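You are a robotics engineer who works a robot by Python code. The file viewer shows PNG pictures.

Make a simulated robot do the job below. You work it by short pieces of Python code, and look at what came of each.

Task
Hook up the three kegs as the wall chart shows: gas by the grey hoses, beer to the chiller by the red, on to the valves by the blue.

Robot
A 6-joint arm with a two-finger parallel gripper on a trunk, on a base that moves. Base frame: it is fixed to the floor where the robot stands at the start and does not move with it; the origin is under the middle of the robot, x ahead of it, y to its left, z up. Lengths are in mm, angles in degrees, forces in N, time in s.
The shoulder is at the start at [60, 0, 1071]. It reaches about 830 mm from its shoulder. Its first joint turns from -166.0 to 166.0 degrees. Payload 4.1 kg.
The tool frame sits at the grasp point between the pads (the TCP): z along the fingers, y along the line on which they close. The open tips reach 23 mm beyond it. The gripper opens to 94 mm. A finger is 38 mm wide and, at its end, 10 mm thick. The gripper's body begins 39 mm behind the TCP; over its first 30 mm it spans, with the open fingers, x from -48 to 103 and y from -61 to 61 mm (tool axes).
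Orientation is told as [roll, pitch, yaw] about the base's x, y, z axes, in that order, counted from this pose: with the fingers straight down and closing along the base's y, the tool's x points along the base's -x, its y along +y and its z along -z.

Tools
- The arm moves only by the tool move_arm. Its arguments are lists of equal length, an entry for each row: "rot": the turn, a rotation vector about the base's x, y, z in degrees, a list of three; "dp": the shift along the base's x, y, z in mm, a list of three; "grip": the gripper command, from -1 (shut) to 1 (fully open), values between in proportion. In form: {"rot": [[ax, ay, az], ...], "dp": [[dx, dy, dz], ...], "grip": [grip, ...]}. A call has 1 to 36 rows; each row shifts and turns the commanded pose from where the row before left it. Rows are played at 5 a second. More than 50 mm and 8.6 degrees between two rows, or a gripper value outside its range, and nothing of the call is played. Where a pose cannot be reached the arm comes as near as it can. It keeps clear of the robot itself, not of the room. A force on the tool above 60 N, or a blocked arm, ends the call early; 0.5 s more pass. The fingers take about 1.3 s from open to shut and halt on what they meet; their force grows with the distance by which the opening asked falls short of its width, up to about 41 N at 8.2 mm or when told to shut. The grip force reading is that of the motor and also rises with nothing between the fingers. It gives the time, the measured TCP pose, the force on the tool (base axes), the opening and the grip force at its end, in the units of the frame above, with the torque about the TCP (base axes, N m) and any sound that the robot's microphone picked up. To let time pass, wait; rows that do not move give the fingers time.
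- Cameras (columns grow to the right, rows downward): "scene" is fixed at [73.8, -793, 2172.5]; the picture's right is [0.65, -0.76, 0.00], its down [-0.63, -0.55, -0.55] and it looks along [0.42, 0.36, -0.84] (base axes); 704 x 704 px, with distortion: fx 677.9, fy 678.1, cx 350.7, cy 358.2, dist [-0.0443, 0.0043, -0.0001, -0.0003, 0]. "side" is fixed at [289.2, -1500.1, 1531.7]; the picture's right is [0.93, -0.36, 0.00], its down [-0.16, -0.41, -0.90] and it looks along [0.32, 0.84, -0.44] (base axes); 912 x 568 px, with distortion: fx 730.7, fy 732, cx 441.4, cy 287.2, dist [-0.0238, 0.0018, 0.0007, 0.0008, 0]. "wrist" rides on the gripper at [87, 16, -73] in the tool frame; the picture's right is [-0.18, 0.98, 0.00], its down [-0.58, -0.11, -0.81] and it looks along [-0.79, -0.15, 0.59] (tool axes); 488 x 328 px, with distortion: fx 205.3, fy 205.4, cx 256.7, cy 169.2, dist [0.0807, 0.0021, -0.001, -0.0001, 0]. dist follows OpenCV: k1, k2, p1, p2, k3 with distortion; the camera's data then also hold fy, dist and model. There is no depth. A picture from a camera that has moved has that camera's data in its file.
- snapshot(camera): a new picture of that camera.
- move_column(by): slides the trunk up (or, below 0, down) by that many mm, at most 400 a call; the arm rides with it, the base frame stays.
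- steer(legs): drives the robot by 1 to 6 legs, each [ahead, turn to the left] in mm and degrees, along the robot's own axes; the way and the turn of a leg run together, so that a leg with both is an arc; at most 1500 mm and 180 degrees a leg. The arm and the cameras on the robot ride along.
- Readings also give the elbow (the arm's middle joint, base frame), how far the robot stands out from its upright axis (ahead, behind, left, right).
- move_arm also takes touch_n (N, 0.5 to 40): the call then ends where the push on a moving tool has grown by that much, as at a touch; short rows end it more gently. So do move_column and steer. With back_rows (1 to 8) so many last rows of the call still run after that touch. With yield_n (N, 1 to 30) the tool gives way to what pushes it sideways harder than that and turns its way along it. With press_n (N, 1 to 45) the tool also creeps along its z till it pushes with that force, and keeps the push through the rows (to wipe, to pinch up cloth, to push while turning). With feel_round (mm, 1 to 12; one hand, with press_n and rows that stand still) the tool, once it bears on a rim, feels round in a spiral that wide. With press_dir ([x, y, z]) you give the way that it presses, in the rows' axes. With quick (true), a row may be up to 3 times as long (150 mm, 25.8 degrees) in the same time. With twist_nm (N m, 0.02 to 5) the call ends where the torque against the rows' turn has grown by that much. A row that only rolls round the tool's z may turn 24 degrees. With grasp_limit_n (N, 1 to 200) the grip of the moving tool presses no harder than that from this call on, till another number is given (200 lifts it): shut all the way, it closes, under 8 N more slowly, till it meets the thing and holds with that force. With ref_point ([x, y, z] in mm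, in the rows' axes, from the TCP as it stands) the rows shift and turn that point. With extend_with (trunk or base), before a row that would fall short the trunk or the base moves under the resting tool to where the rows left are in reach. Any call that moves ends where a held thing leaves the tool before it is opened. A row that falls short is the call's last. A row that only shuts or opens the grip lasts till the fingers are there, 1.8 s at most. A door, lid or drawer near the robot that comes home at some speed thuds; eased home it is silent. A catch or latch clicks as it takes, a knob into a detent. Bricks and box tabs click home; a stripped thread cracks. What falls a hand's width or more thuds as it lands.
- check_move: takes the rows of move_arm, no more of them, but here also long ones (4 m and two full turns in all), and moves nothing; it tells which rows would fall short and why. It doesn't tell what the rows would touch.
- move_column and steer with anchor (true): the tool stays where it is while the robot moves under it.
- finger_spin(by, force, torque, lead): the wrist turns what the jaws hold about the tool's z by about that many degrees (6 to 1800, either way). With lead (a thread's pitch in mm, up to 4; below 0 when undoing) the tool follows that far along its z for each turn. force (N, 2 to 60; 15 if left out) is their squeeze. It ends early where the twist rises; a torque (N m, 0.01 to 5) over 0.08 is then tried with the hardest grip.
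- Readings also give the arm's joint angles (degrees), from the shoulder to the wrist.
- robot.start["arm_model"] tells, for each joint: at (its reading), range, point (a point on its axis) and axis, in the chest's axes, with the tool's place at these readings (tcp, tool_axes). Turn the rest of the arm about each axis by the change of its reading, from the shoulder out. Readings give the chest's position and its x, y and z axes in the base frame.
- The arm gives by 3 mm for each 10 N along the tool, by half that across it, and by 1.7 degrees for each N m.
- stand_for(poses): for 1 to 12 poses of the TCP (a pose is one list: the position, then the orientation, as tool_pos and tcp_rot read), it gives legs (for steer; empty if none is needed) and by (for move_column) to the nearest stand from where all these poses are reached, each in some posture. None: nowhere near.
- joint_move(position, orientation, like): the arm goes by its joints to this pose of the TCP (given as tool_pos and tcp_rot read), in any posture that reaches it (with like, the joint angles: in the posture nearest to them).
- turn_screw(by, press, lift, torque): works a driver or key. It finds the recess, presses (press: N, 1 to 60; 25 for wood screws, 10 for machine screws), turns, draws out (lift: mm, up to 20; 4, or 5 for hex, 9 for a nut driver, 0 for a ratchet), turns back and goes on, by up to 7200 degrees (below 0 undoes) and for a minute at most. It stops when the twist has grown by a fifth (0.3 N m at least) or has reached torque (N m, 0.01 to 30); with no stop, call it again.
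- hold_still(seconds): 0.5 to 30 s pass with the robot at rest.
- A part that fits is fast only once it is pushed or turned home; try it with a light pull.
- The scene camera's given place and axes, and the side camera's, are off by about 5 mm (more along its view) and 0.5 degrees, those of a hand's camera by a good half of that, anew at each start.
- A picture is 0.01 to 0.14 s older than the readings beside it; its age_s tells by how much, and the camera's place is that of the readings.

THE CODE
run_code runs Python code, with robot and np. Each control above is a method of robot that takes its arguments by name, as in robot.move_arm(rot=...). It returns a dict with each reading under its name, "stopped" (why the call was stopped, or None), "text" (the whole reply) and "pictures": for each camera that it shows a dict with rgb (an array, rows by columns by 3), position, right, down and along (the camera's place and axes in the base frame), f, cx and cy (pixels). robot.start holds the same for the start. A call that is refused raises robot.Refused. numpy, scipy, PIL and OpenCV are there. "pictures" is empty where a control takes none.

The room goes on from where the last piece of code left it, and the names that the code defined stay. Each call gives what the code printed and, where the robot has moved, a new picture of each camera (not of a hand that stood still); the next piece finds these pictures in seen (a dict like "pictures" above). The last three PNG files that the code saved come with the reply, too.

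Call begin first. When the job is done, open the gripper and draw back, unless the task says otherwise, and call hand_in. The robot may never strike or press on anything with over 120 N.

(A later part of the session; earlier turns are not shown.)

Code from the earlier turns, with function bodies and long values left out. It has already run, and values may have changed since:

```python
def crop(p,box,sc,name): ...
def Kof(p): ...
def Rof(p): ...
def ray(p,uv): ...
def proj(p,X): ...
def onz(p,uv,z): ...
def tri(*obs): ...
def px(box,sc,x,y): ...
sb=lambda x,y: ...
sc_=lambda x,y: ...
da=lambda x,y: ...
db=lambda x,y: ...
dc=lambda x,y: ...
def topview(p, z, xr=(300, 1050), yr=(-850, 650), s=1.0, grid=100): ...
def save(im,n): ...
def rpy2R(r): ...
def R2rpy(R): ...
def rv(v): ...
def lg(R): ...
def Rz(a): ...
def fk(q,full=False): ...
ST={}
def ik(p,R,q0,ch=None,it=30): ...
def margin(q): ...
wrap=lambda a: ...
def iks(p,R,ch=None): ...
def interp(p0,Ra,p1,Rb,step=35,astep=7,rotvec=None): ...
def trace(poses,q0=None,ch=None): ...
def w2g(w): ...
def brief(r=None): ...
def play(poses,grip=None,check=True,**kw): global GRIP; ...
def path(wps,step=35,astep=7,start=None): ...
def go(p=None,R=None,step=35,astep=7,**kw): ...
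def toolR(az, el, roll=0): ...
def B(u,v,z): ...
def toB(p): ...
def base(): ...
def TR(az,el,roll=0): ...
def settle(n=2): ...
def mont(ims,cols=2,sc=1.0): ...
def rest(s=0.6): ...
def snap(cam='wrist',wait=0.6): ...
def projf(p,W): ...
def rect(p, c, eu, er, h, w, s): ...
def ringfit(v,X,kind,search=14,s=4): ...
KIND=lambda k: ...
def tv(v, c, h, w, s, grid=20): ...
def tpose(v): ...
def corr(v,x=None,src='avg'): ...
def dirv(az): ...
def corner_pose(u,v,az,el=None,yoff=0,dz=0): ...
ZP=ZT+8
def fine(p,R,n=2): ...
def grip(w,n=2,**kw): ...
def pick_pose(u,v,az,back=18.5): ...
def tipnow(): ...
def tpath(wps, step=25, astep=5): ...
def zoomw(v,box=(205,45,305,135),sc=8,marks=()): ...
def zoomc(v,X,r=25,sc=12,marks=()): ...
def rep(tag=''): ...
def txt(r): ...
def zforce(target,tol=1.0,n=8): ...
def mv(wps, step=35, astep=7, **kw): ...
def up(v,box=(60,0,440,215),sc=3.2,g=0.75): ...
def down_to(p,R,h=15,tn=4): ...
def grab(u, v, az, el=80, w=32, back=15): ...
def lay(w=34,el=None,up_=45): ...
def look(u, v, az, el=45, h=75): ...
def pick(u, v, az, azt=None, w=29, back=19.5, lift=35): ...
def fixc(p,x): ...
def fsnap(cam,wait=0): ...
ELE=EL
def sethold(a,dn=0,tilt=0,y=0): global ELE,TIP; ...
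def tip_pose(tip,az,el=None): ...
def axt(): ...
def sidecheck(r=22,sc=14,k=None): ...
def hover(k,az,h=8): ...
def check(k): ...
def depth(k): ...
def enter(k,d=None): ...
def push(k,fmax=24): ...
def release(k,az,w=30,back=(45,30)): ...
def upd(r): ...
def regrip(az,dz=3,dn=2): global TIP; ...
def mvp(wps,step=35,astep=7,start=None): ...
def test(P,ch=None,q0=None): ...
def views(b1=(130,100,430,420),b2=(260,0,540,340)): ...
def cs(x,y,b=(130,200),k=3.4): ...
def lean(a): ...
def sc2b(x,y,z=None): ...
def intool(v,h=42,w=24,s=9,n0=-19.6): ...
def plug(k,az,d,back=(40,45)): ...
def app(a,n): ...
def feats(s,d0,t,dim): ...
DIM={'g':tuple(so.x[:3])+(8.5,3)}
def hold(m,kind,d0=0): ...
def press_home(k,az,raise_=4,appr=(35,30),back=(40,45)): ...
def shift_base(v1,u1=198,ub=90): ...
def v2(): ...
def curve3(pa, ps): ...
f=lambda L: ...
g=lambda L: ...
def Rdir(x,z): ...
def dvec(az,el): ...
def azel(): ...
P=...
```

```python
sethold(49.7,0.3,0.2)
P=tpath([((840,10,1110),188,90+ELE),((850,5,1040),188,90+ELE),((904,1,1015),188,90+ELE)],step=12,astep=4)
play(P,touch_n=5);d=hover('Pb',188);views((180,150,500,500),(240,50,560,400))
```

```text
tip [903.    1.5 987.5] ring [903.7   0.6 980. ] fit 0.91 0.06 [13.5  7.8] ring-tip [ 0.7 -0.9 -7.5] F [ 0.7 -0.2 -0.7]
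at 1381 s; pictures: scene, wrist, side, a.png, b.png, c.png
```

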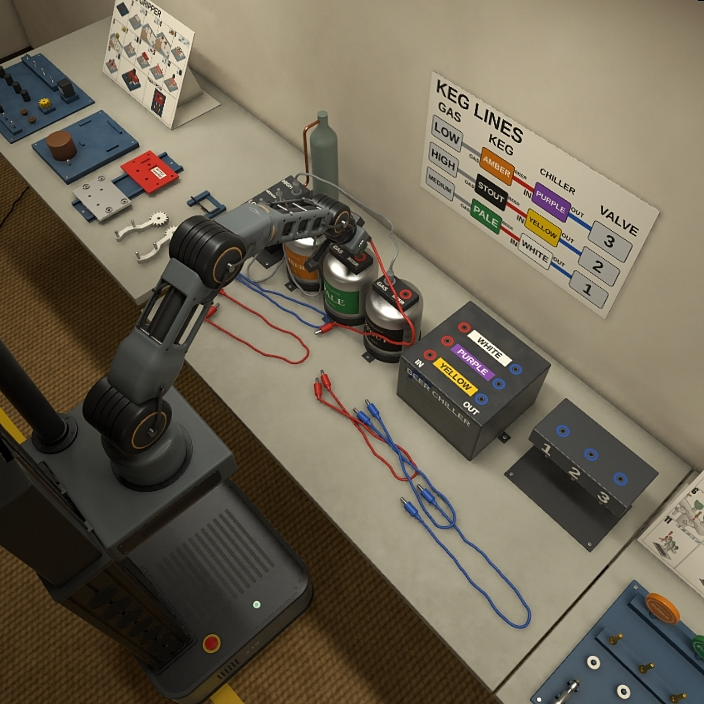

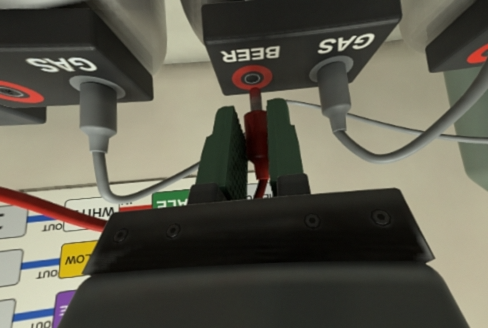

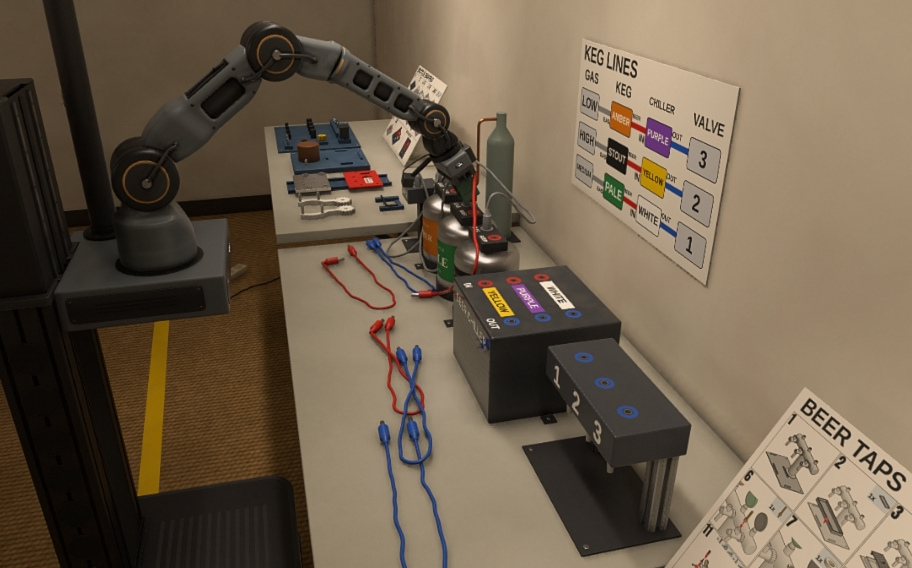

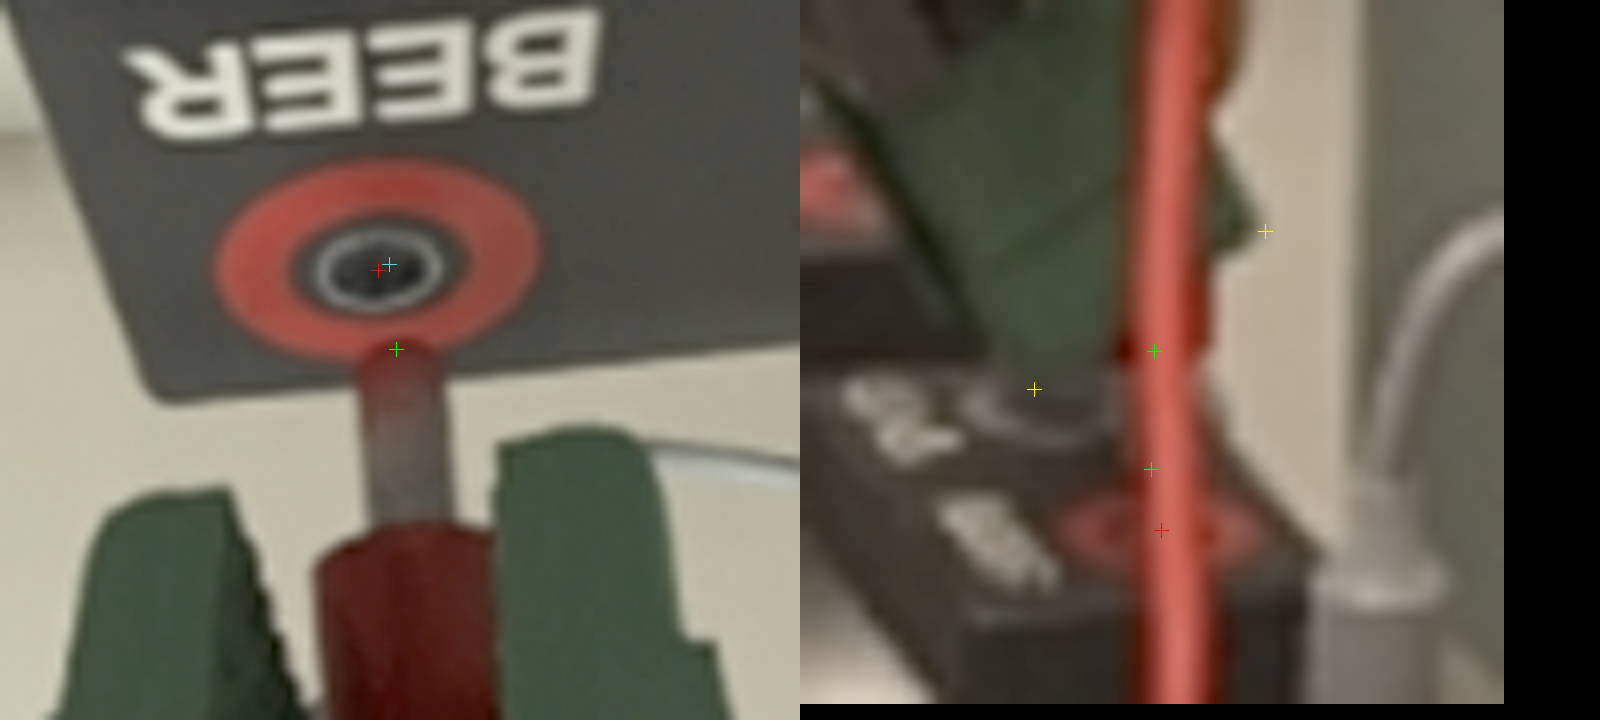

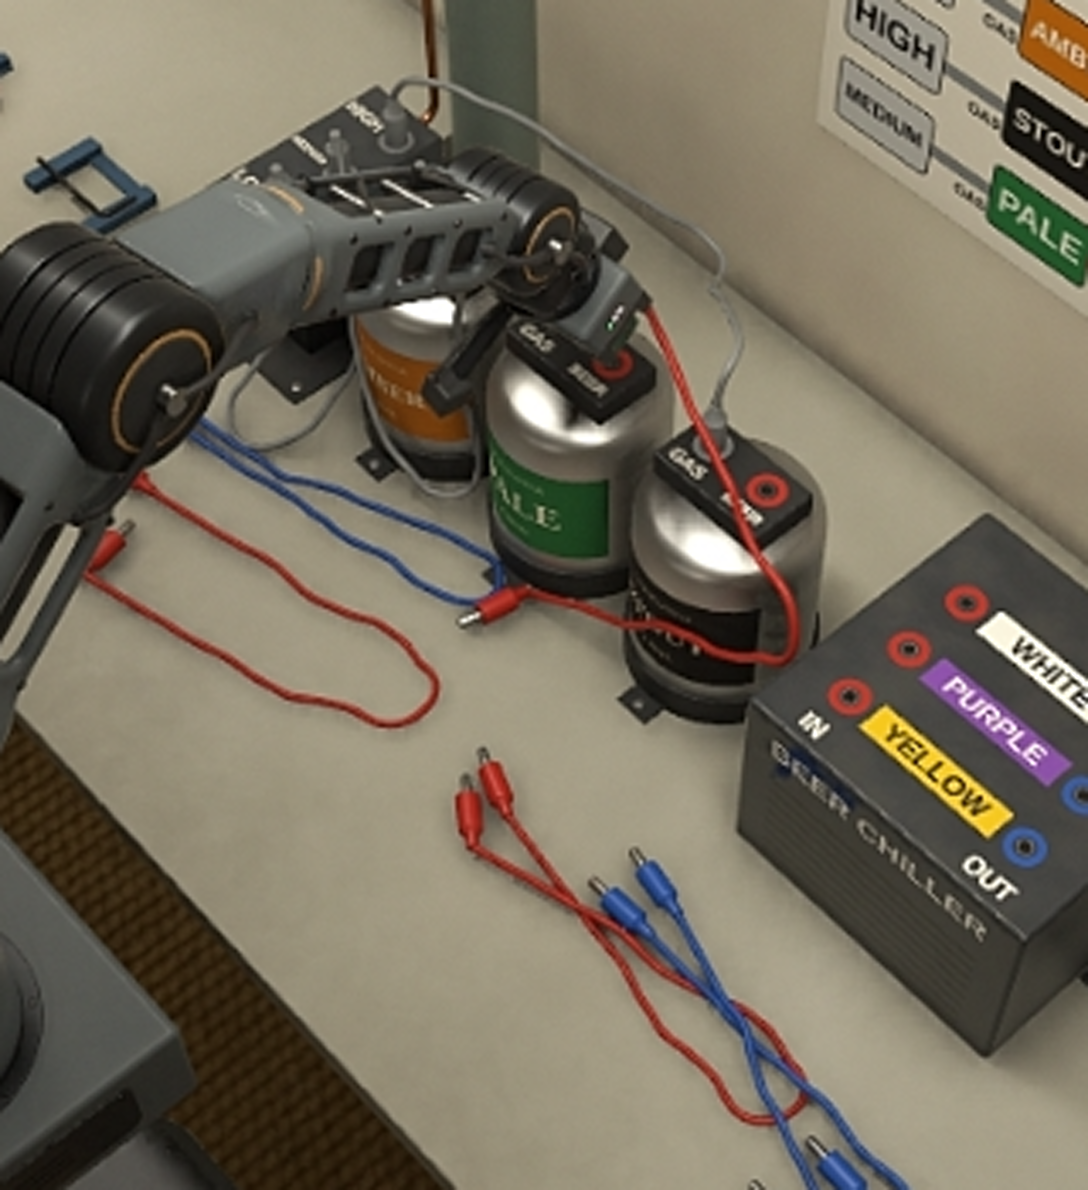

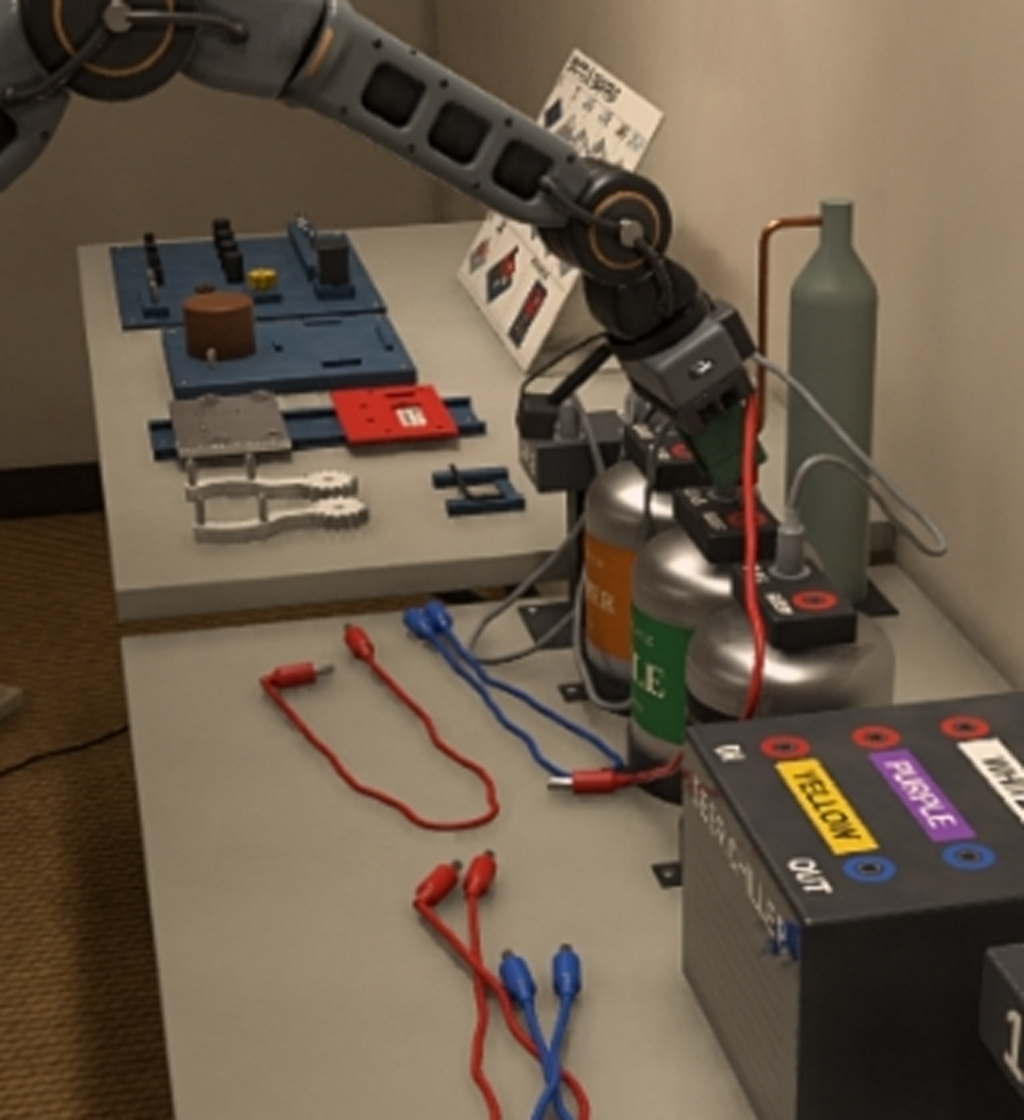

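```python
ok=plug('Pb',188,d-dirv(188)*1.2-ST['R'][:,1]*0.4);print(ok)
```

```text
entered 4.9 tip [905.5   0.3 975.1] F [-0.7 -0.6  1.6] T [-0.04, 0.01, -0.02] w 16.6  {}
  d 5.7 F [-0.2 -0.   4. ]   d 7.1 F [-0.2 -0.8  4.7]   d 11.0 F [-2.2 -0.5  1.7]   d 12.6 F [-0.5  0.2  3.8]   d 12.2 F [-2.2  1.2  6.9]   d 13.0 F [-0.7  0.   9.5]   d 13.5 F [-5.1 -0.3 11. ]   d 14.3 F [-1.8 -1.6 11.5]   d 14.0 F [-1.2 -0.3 13.5] [heard snap ]   d 17.6 F [-0.5  0.2 10. ] snap
pushed 18.5 heard True tip [905.9   0.4 961.5] F [-0.6 -0.1 15.4] T [-0.01, -0.09, 0.01] w 16.6  {}
pull 19.1 tip [906.3   0.8 960.9] F [-0.3 -0.1 -6.3] T [-0.02, 0.14, 0.03] w 16.6  {}
clear tip [ 865.1   -5.4 1003. ] F [ 1.1  0.  -0.4] T [0.01, 0.01, 0.0] w 30.4  {}
True
at 1400 s; pictures: scene, wrist, side, b.png
```

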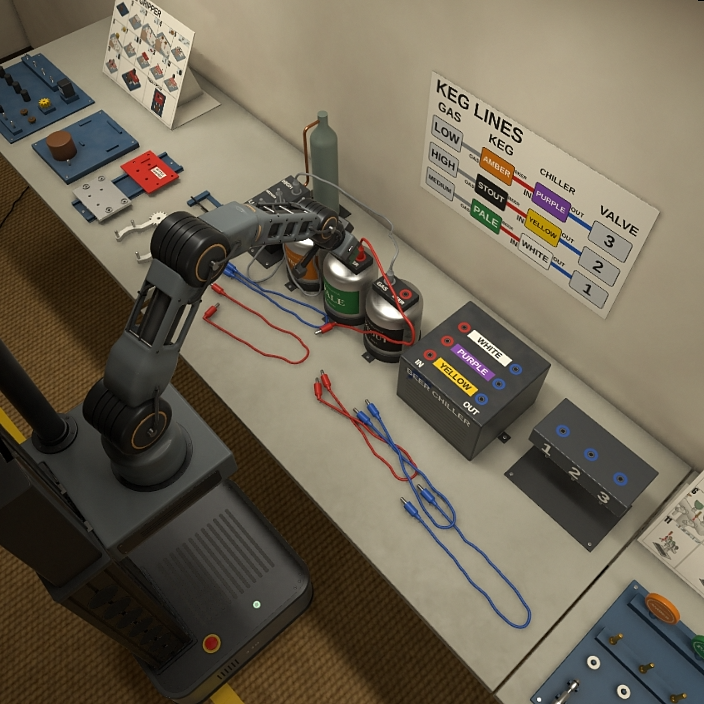

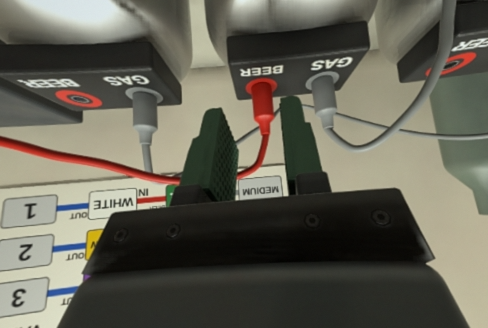

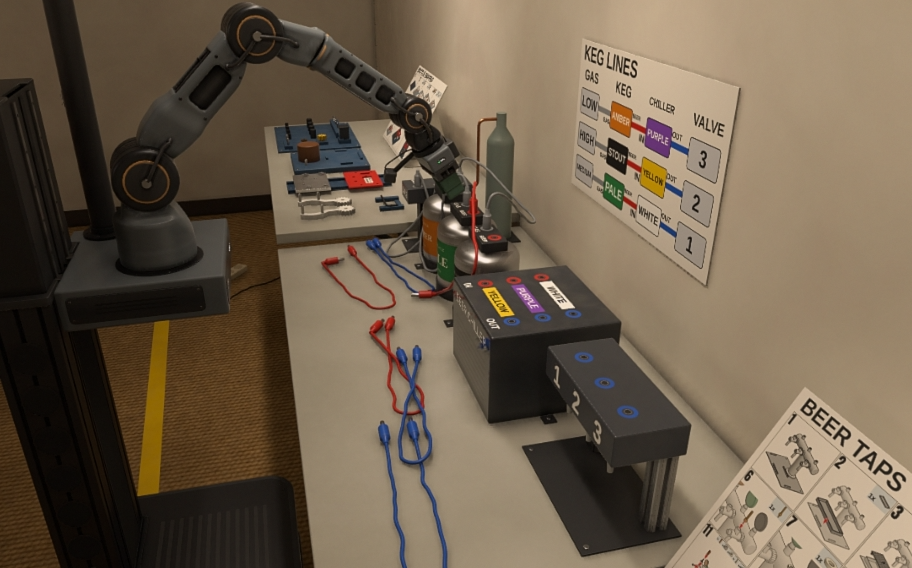

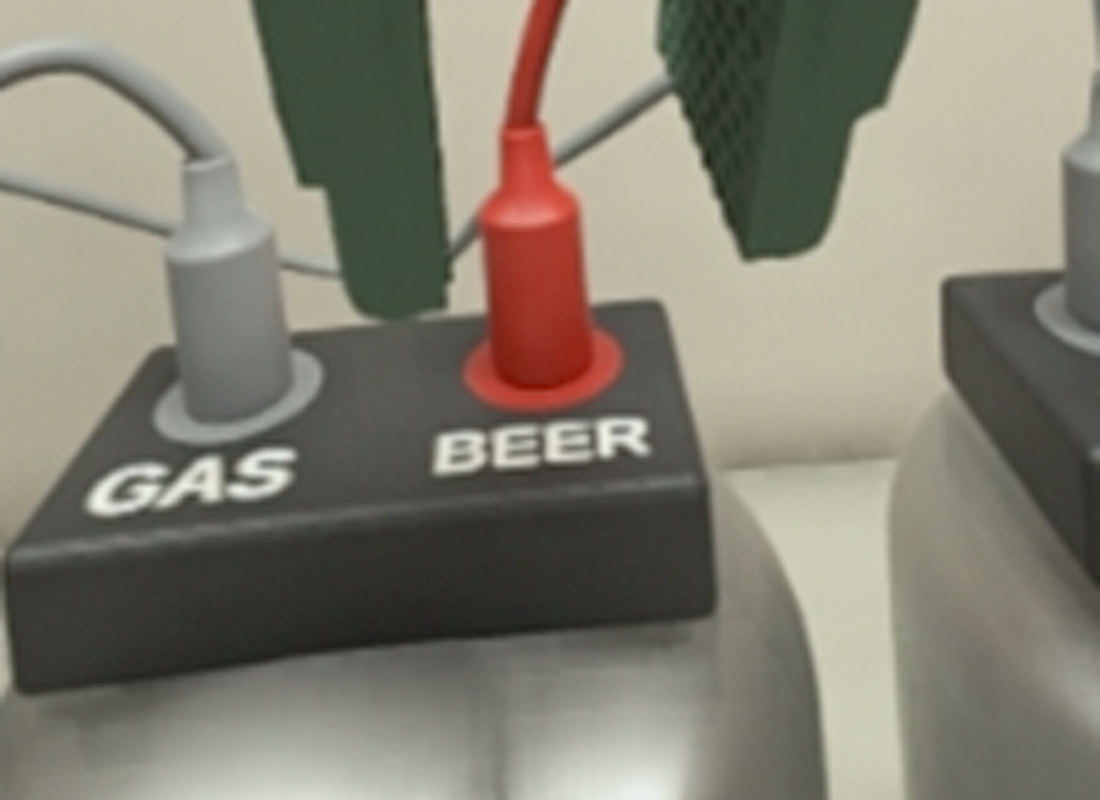

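```python
press_home('Pb',188)
mv([((790,-10,1050),185,112),((730,-5,960),180,100),((735,-5,870),180,95)],grip=w2g(60),touch_n=5)
w=corr(snap());save(tv(w,(760,0,ZP),60,60,7,10),'a.png')
```

```text
held tip [903.9   0.7 963.7] F [-2.  -2.   0.6] T [-0.07, 0.07, -0.07] w 16.4  {}
  d 16.3 F 2.8  d 16.3 F 6.9  d 16.3 F 7.5  d 16.4 F 12.1  d 16.4 F 15.1  d 16.5 F 16.5  d 16.5 F 17.7  d 17.4 F 19.9
moved 0.3
at 1430 s; pictures: scene, wrist, side, b.png, a.png
```

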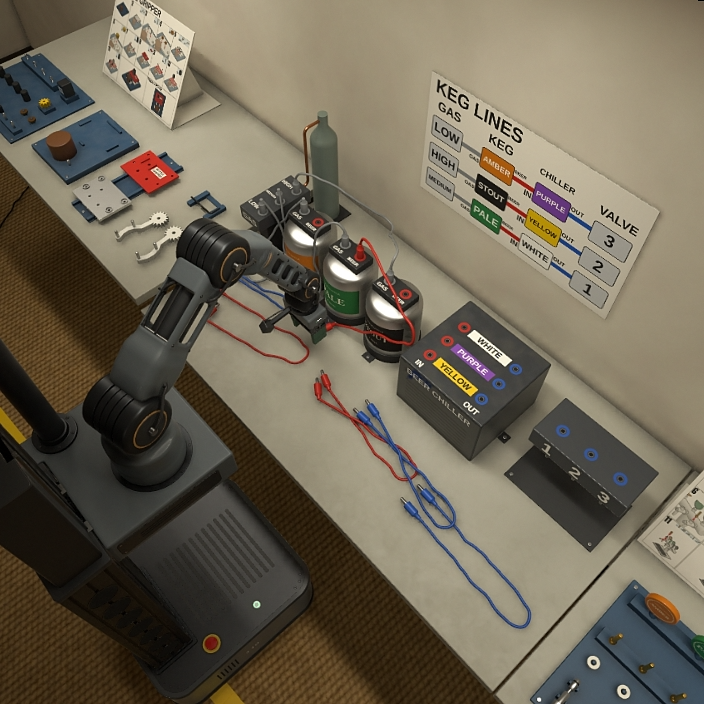

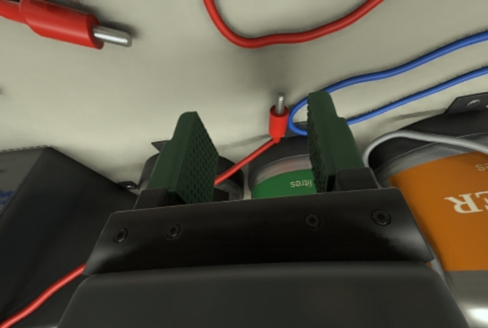

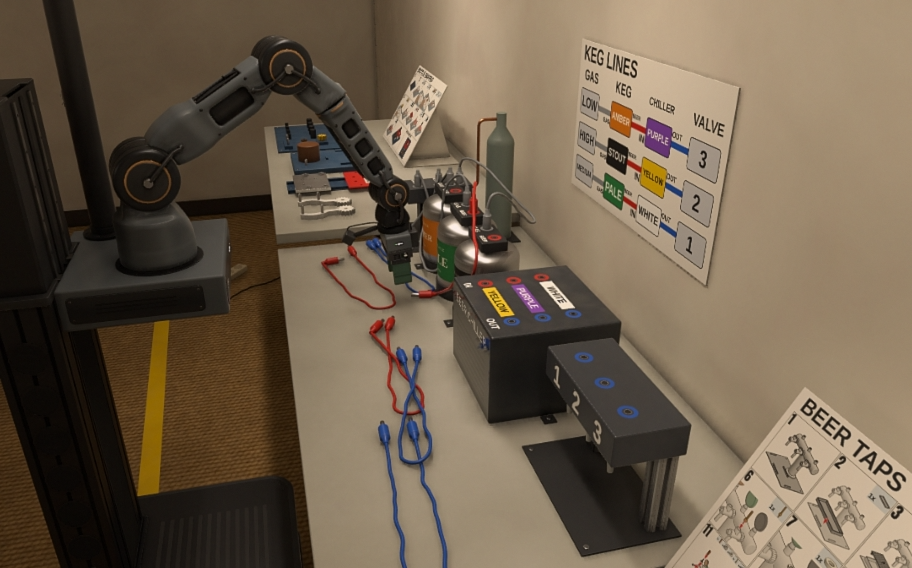

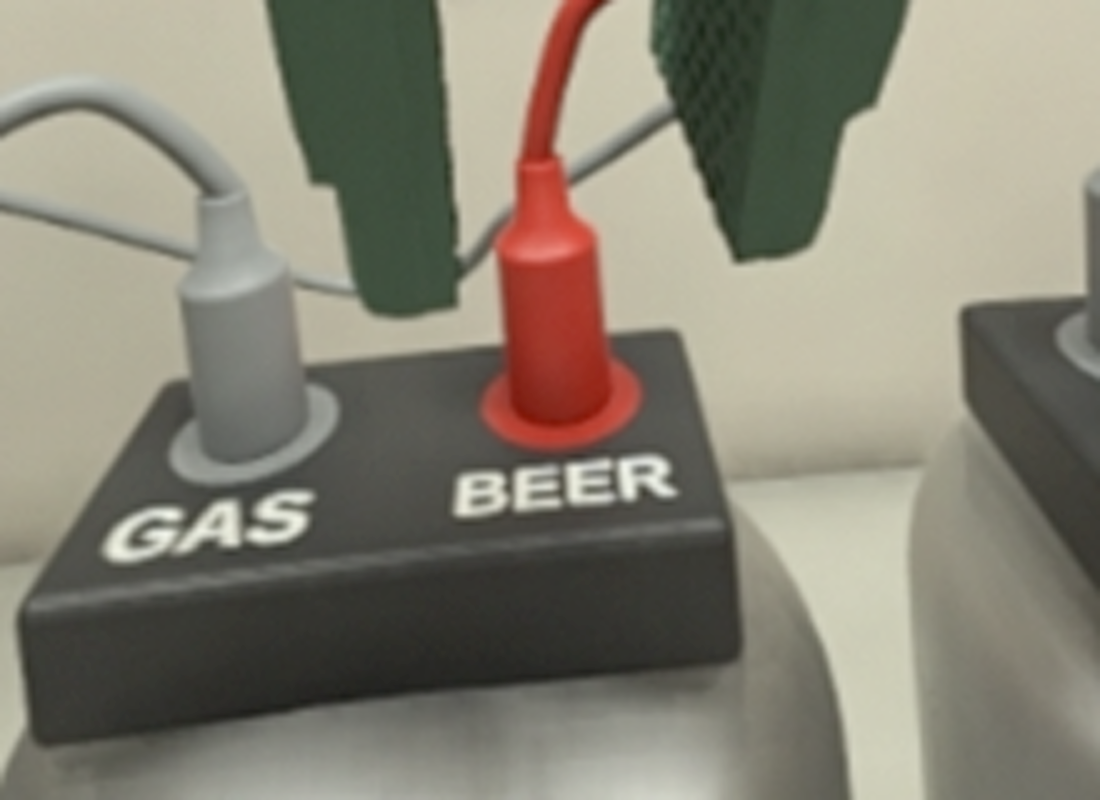

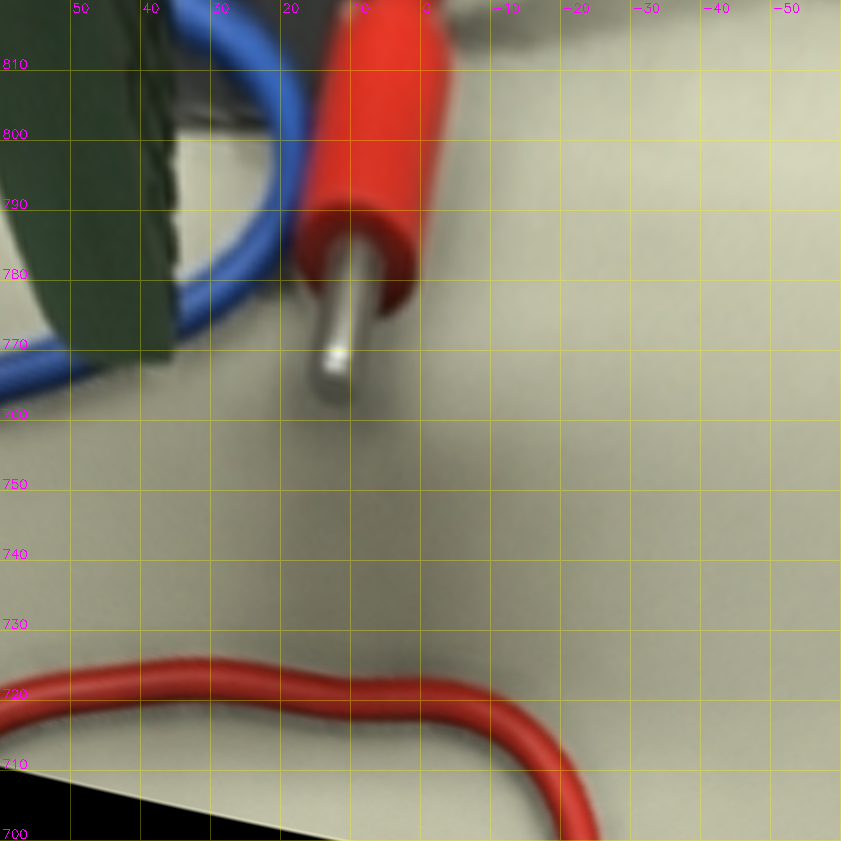

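```python
grab(756,13,171,el=90,w=19,back=19)
mv([((740,10,850),175,90),((640,-80,900),215,90),((555,-200,850),250,90)],step=12,touch_n=5);brief()
views((180,150,500,500),(240,50,560,400))
```

```text
t 1435.9 p [753.1 -81.3 802.5] rpy [0.1, 0.1, -16.2] F [-0.7  0.3  0.4] w 6.5 40.8 q [-12.9  65.5  82.2   0.3  32.4  21.7] stop: None
t 1450.4 p [ 524.  -265.9  852.7] rpy [0.2, -0.1, 62.7] F [-0.4  0.2  0.2] w 6.4 41.3 q [ 18.4  41.4 131.7   0.7   7.2 -89. ] stop: None
at 1451 s; pictures: scene, wrist, side, b.png, c.png
```

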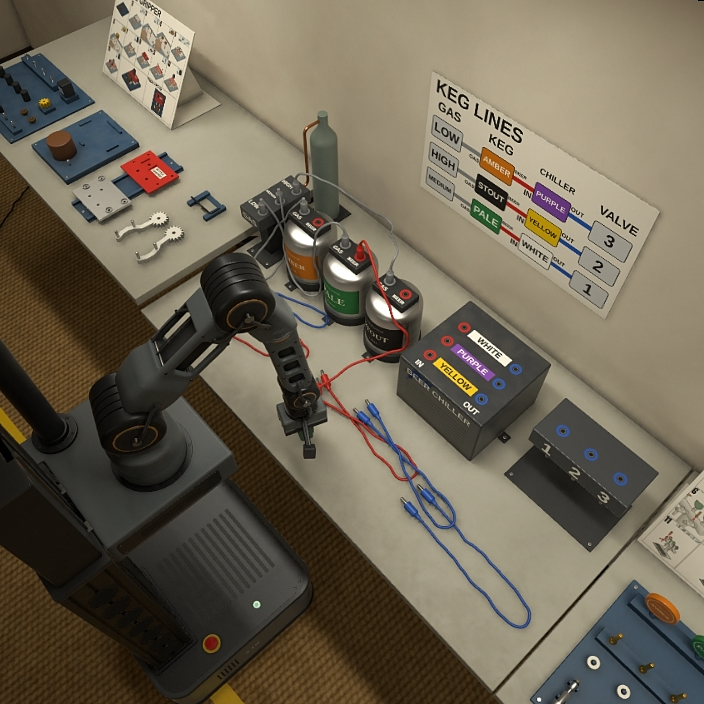

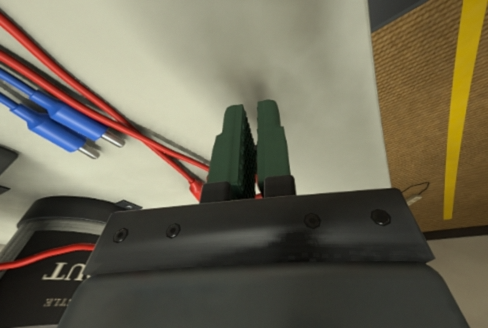

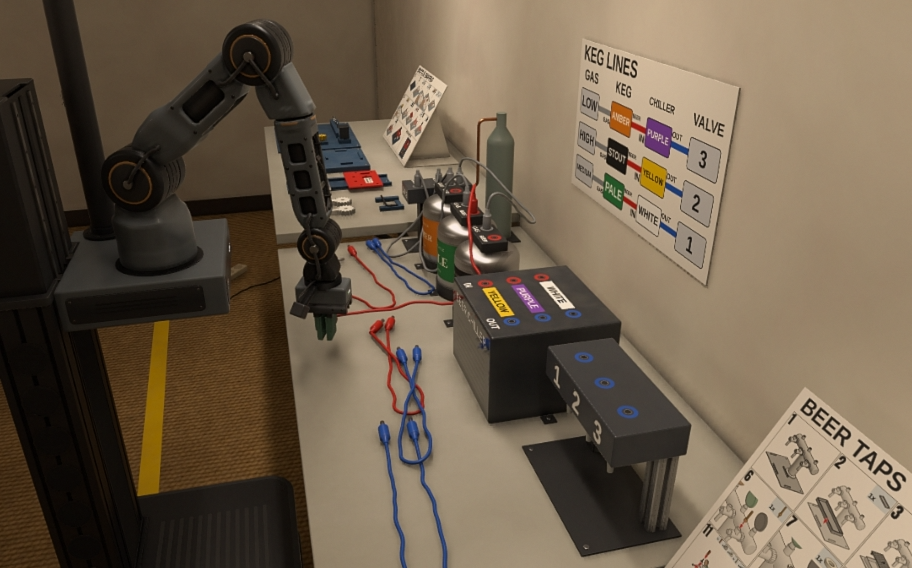

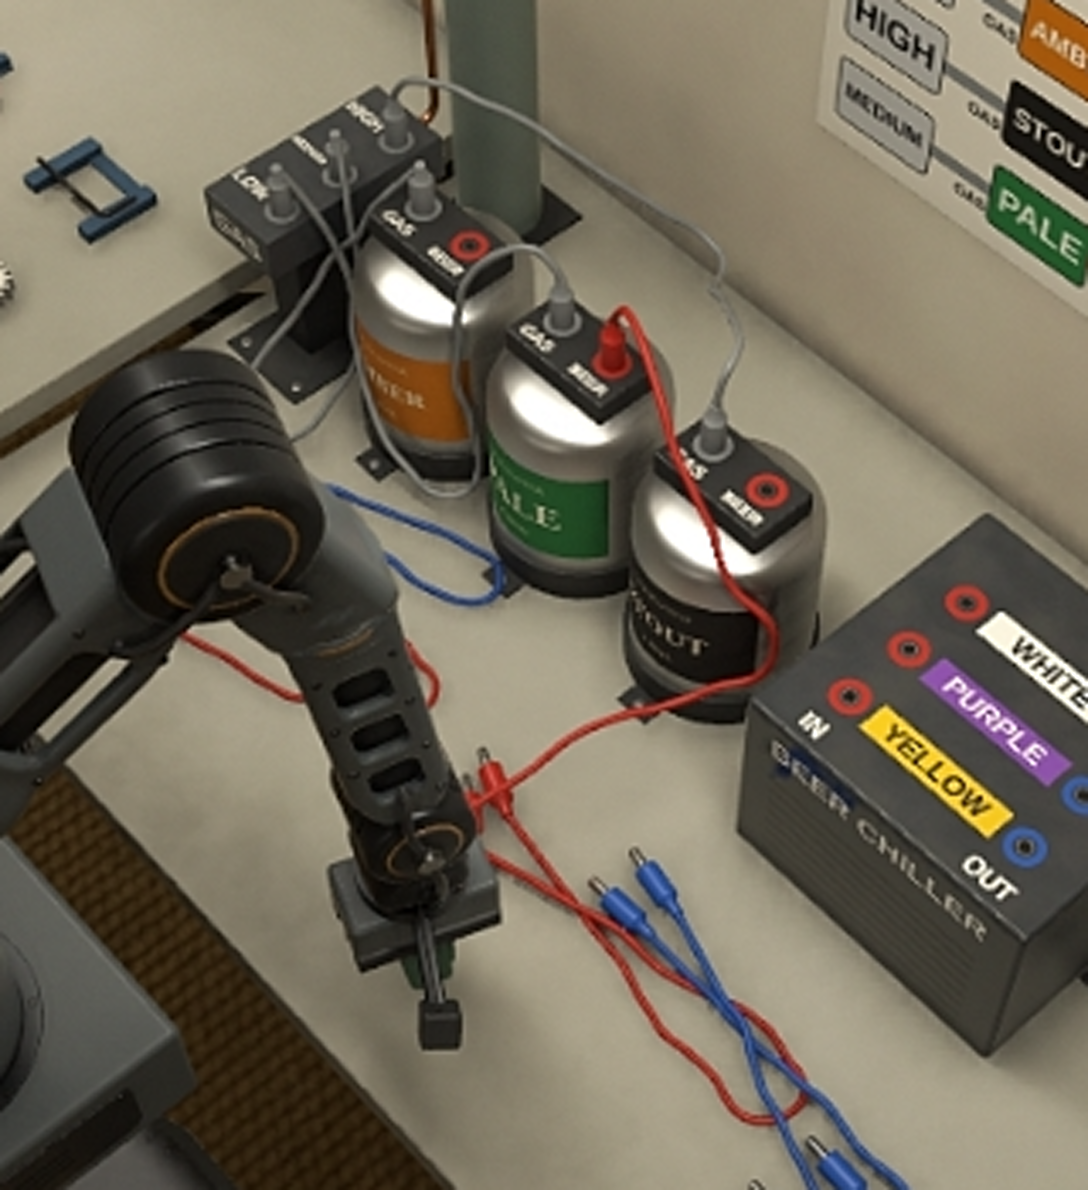

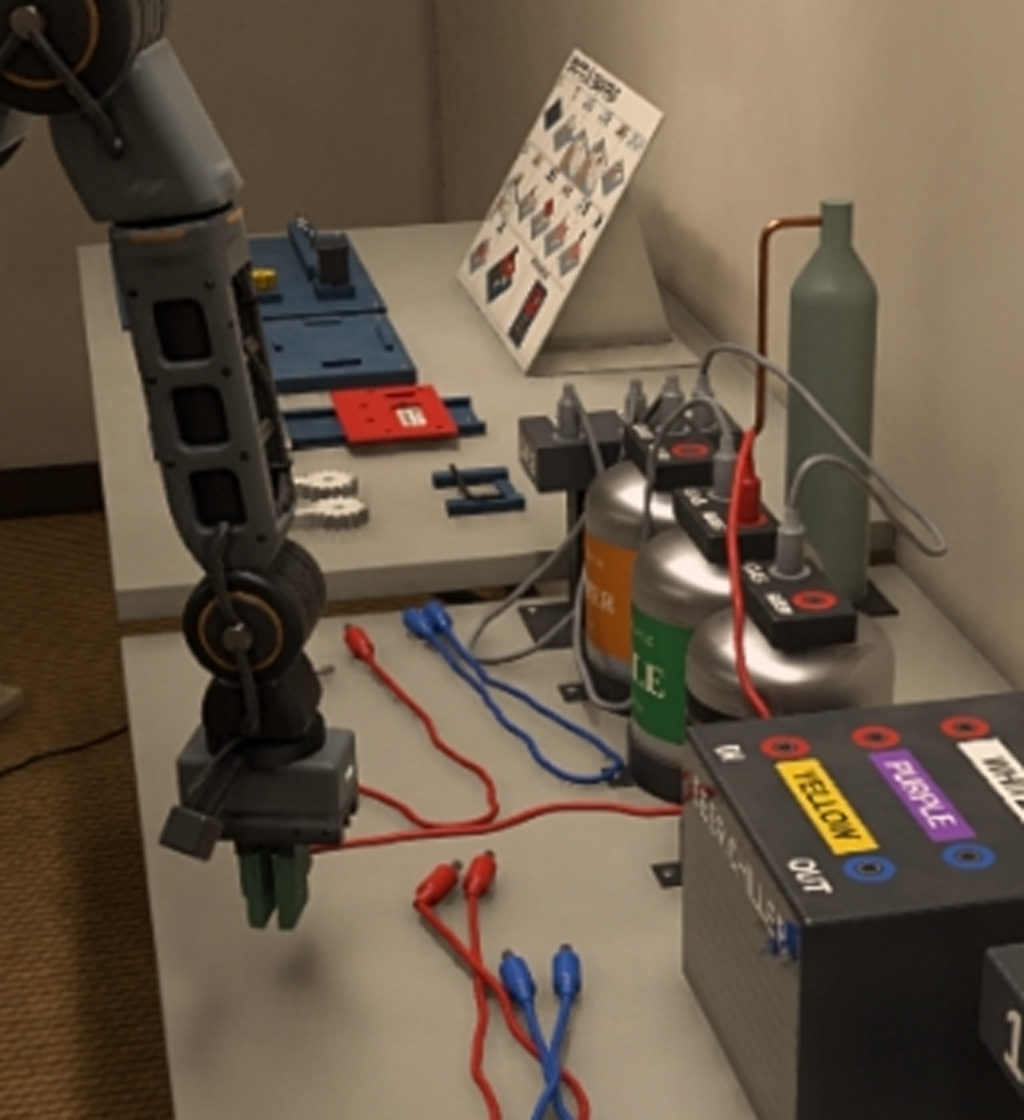

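```python
mv([((555,-250,830),255,90)],step=8,touch_n=5);lay(w=30);rest(1)
mv([((560,-220,900),250,70)],grip=1)
w=look(560,-215,250,h=70);views((180,250,500,500),(240,150,560,450))
```

```text
at 1462 s; pictures: scene, wrist, side, a.png, b.png, c.png
```

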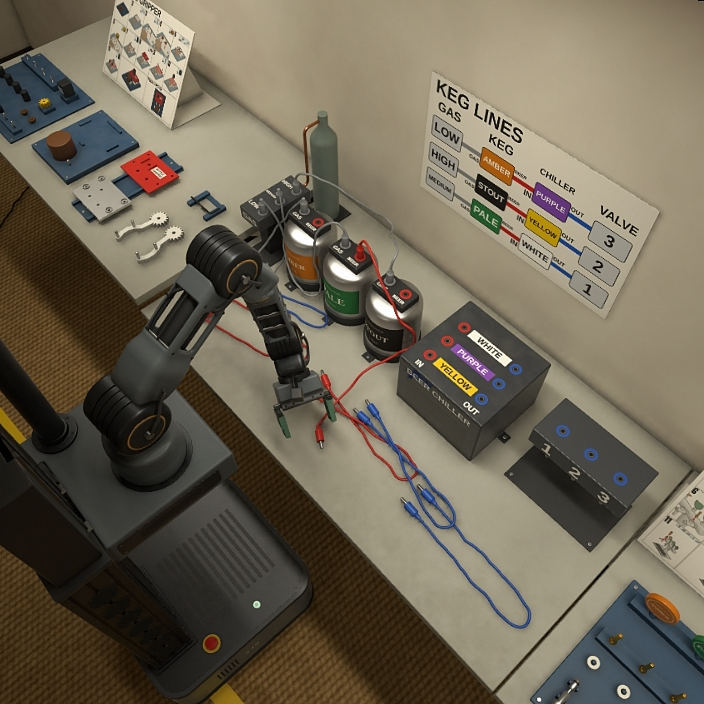

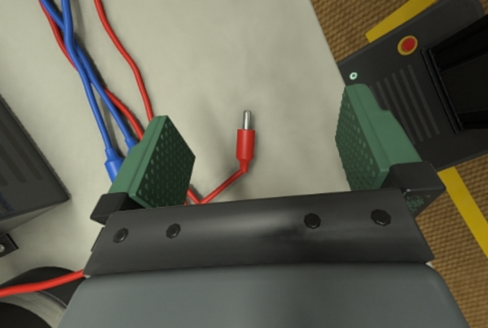

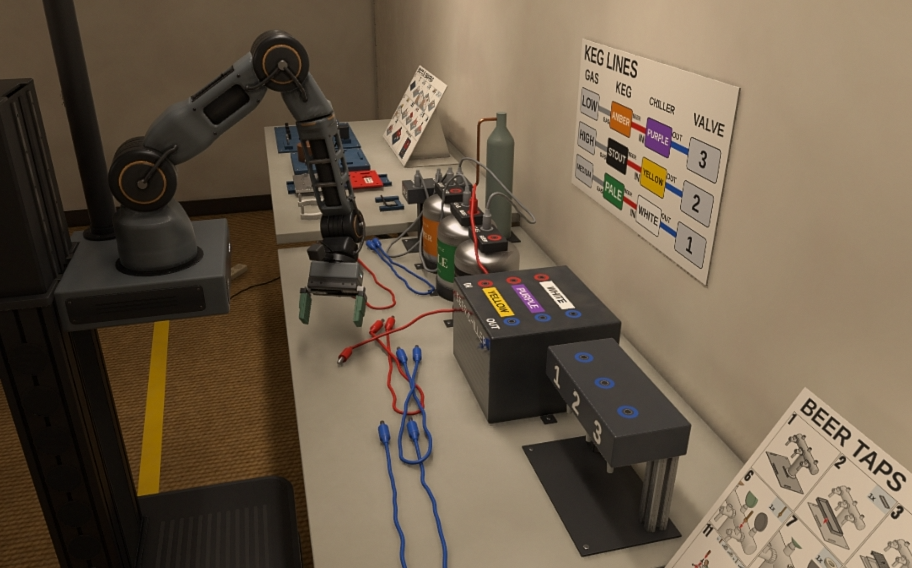

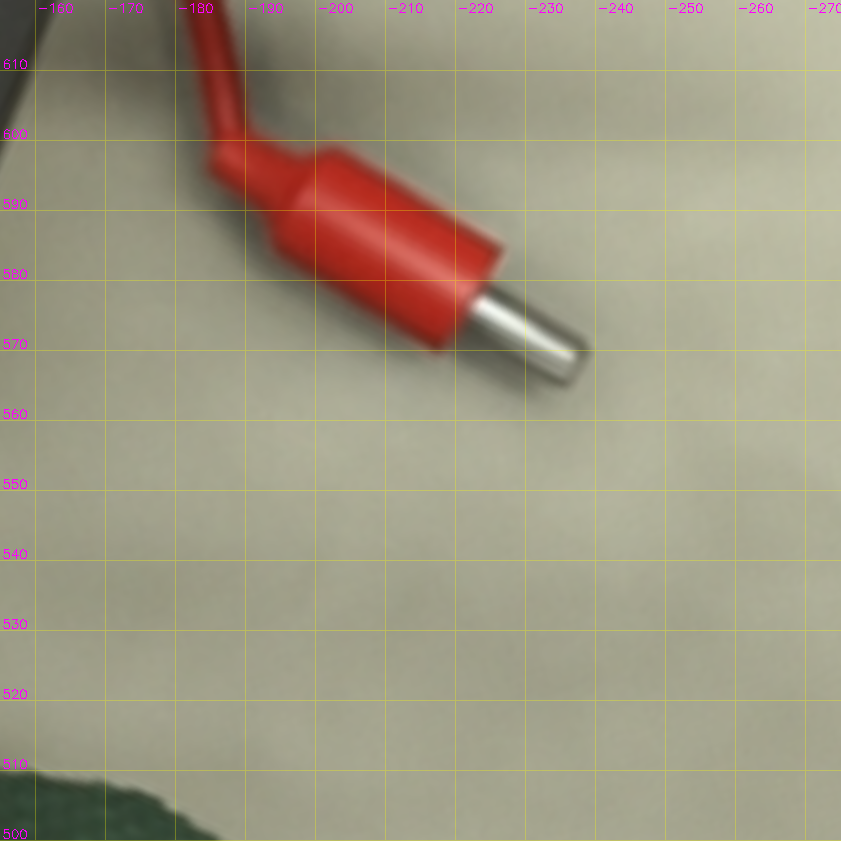

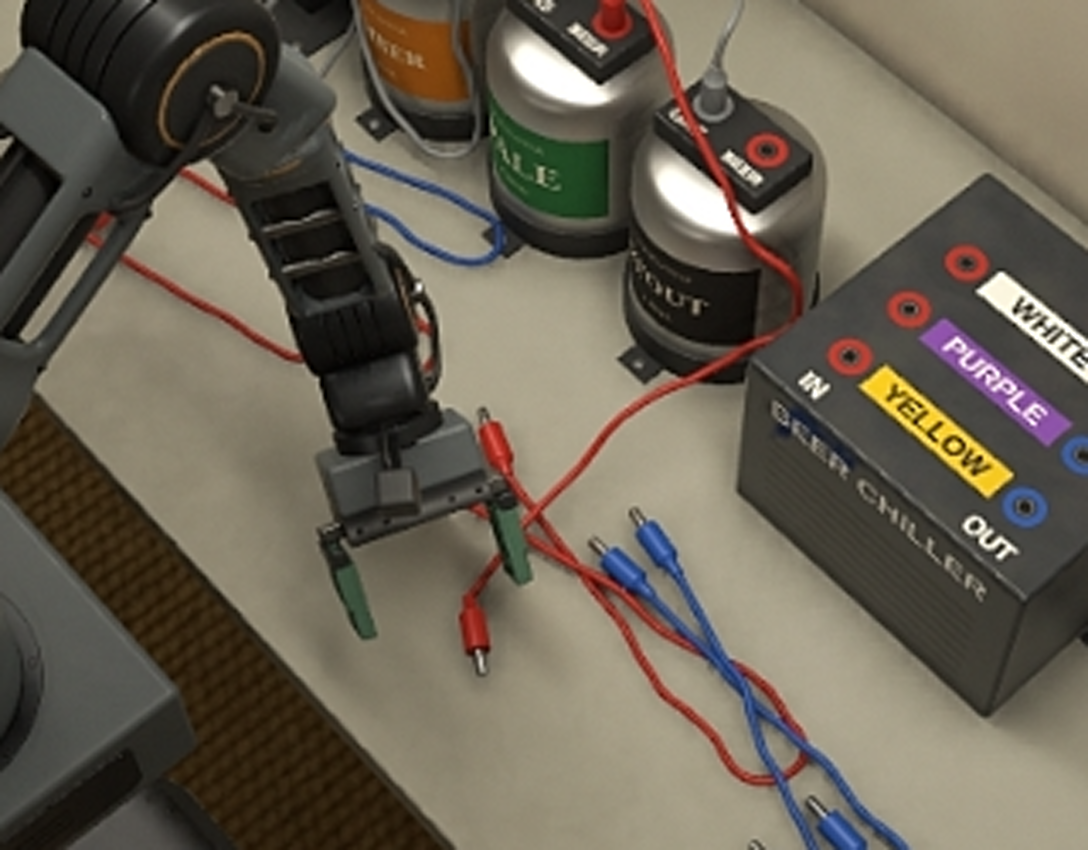

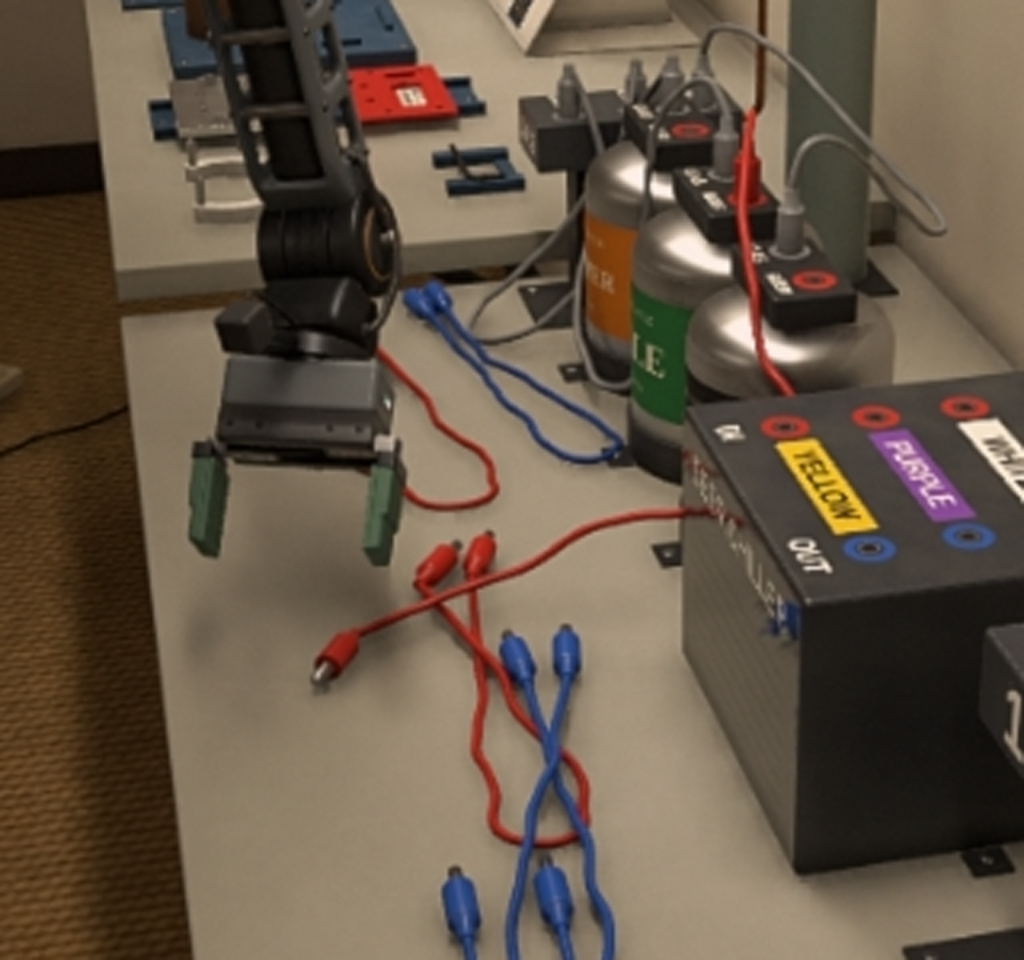

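```python
c=pick(577.5,-222,239,azt=246,w=32)
```

```text
STOP stopped in row 9: the force on the tool changed by as much as was asked; the commanded pose now lies on the row's line, as far along as the tool got
touch at dz -0.3
z 807.5 F [-0.4  0.   0.1]
t 1469.9 p [ 564.  -267.3  807.6] rpy [-0.1, 62.1, 59.2] F [-0.8  0.3  0.6] w 16.6 41.6 q [ -7.2  70.9  99.7 -55.6  67.3  -8.7] stop: None
t 1471.7 p [ 562.1 -266.4  842.3] rpy [-0.1, 62.1, 59.2] F [-0.6 -0.1  0.4] w 16.6 40.9 q [ -7.2  64.8 104.3 -55.   68.1 -10.1] stop: None
at 1472 s; pictures: scene, wrist, side, a.png
```

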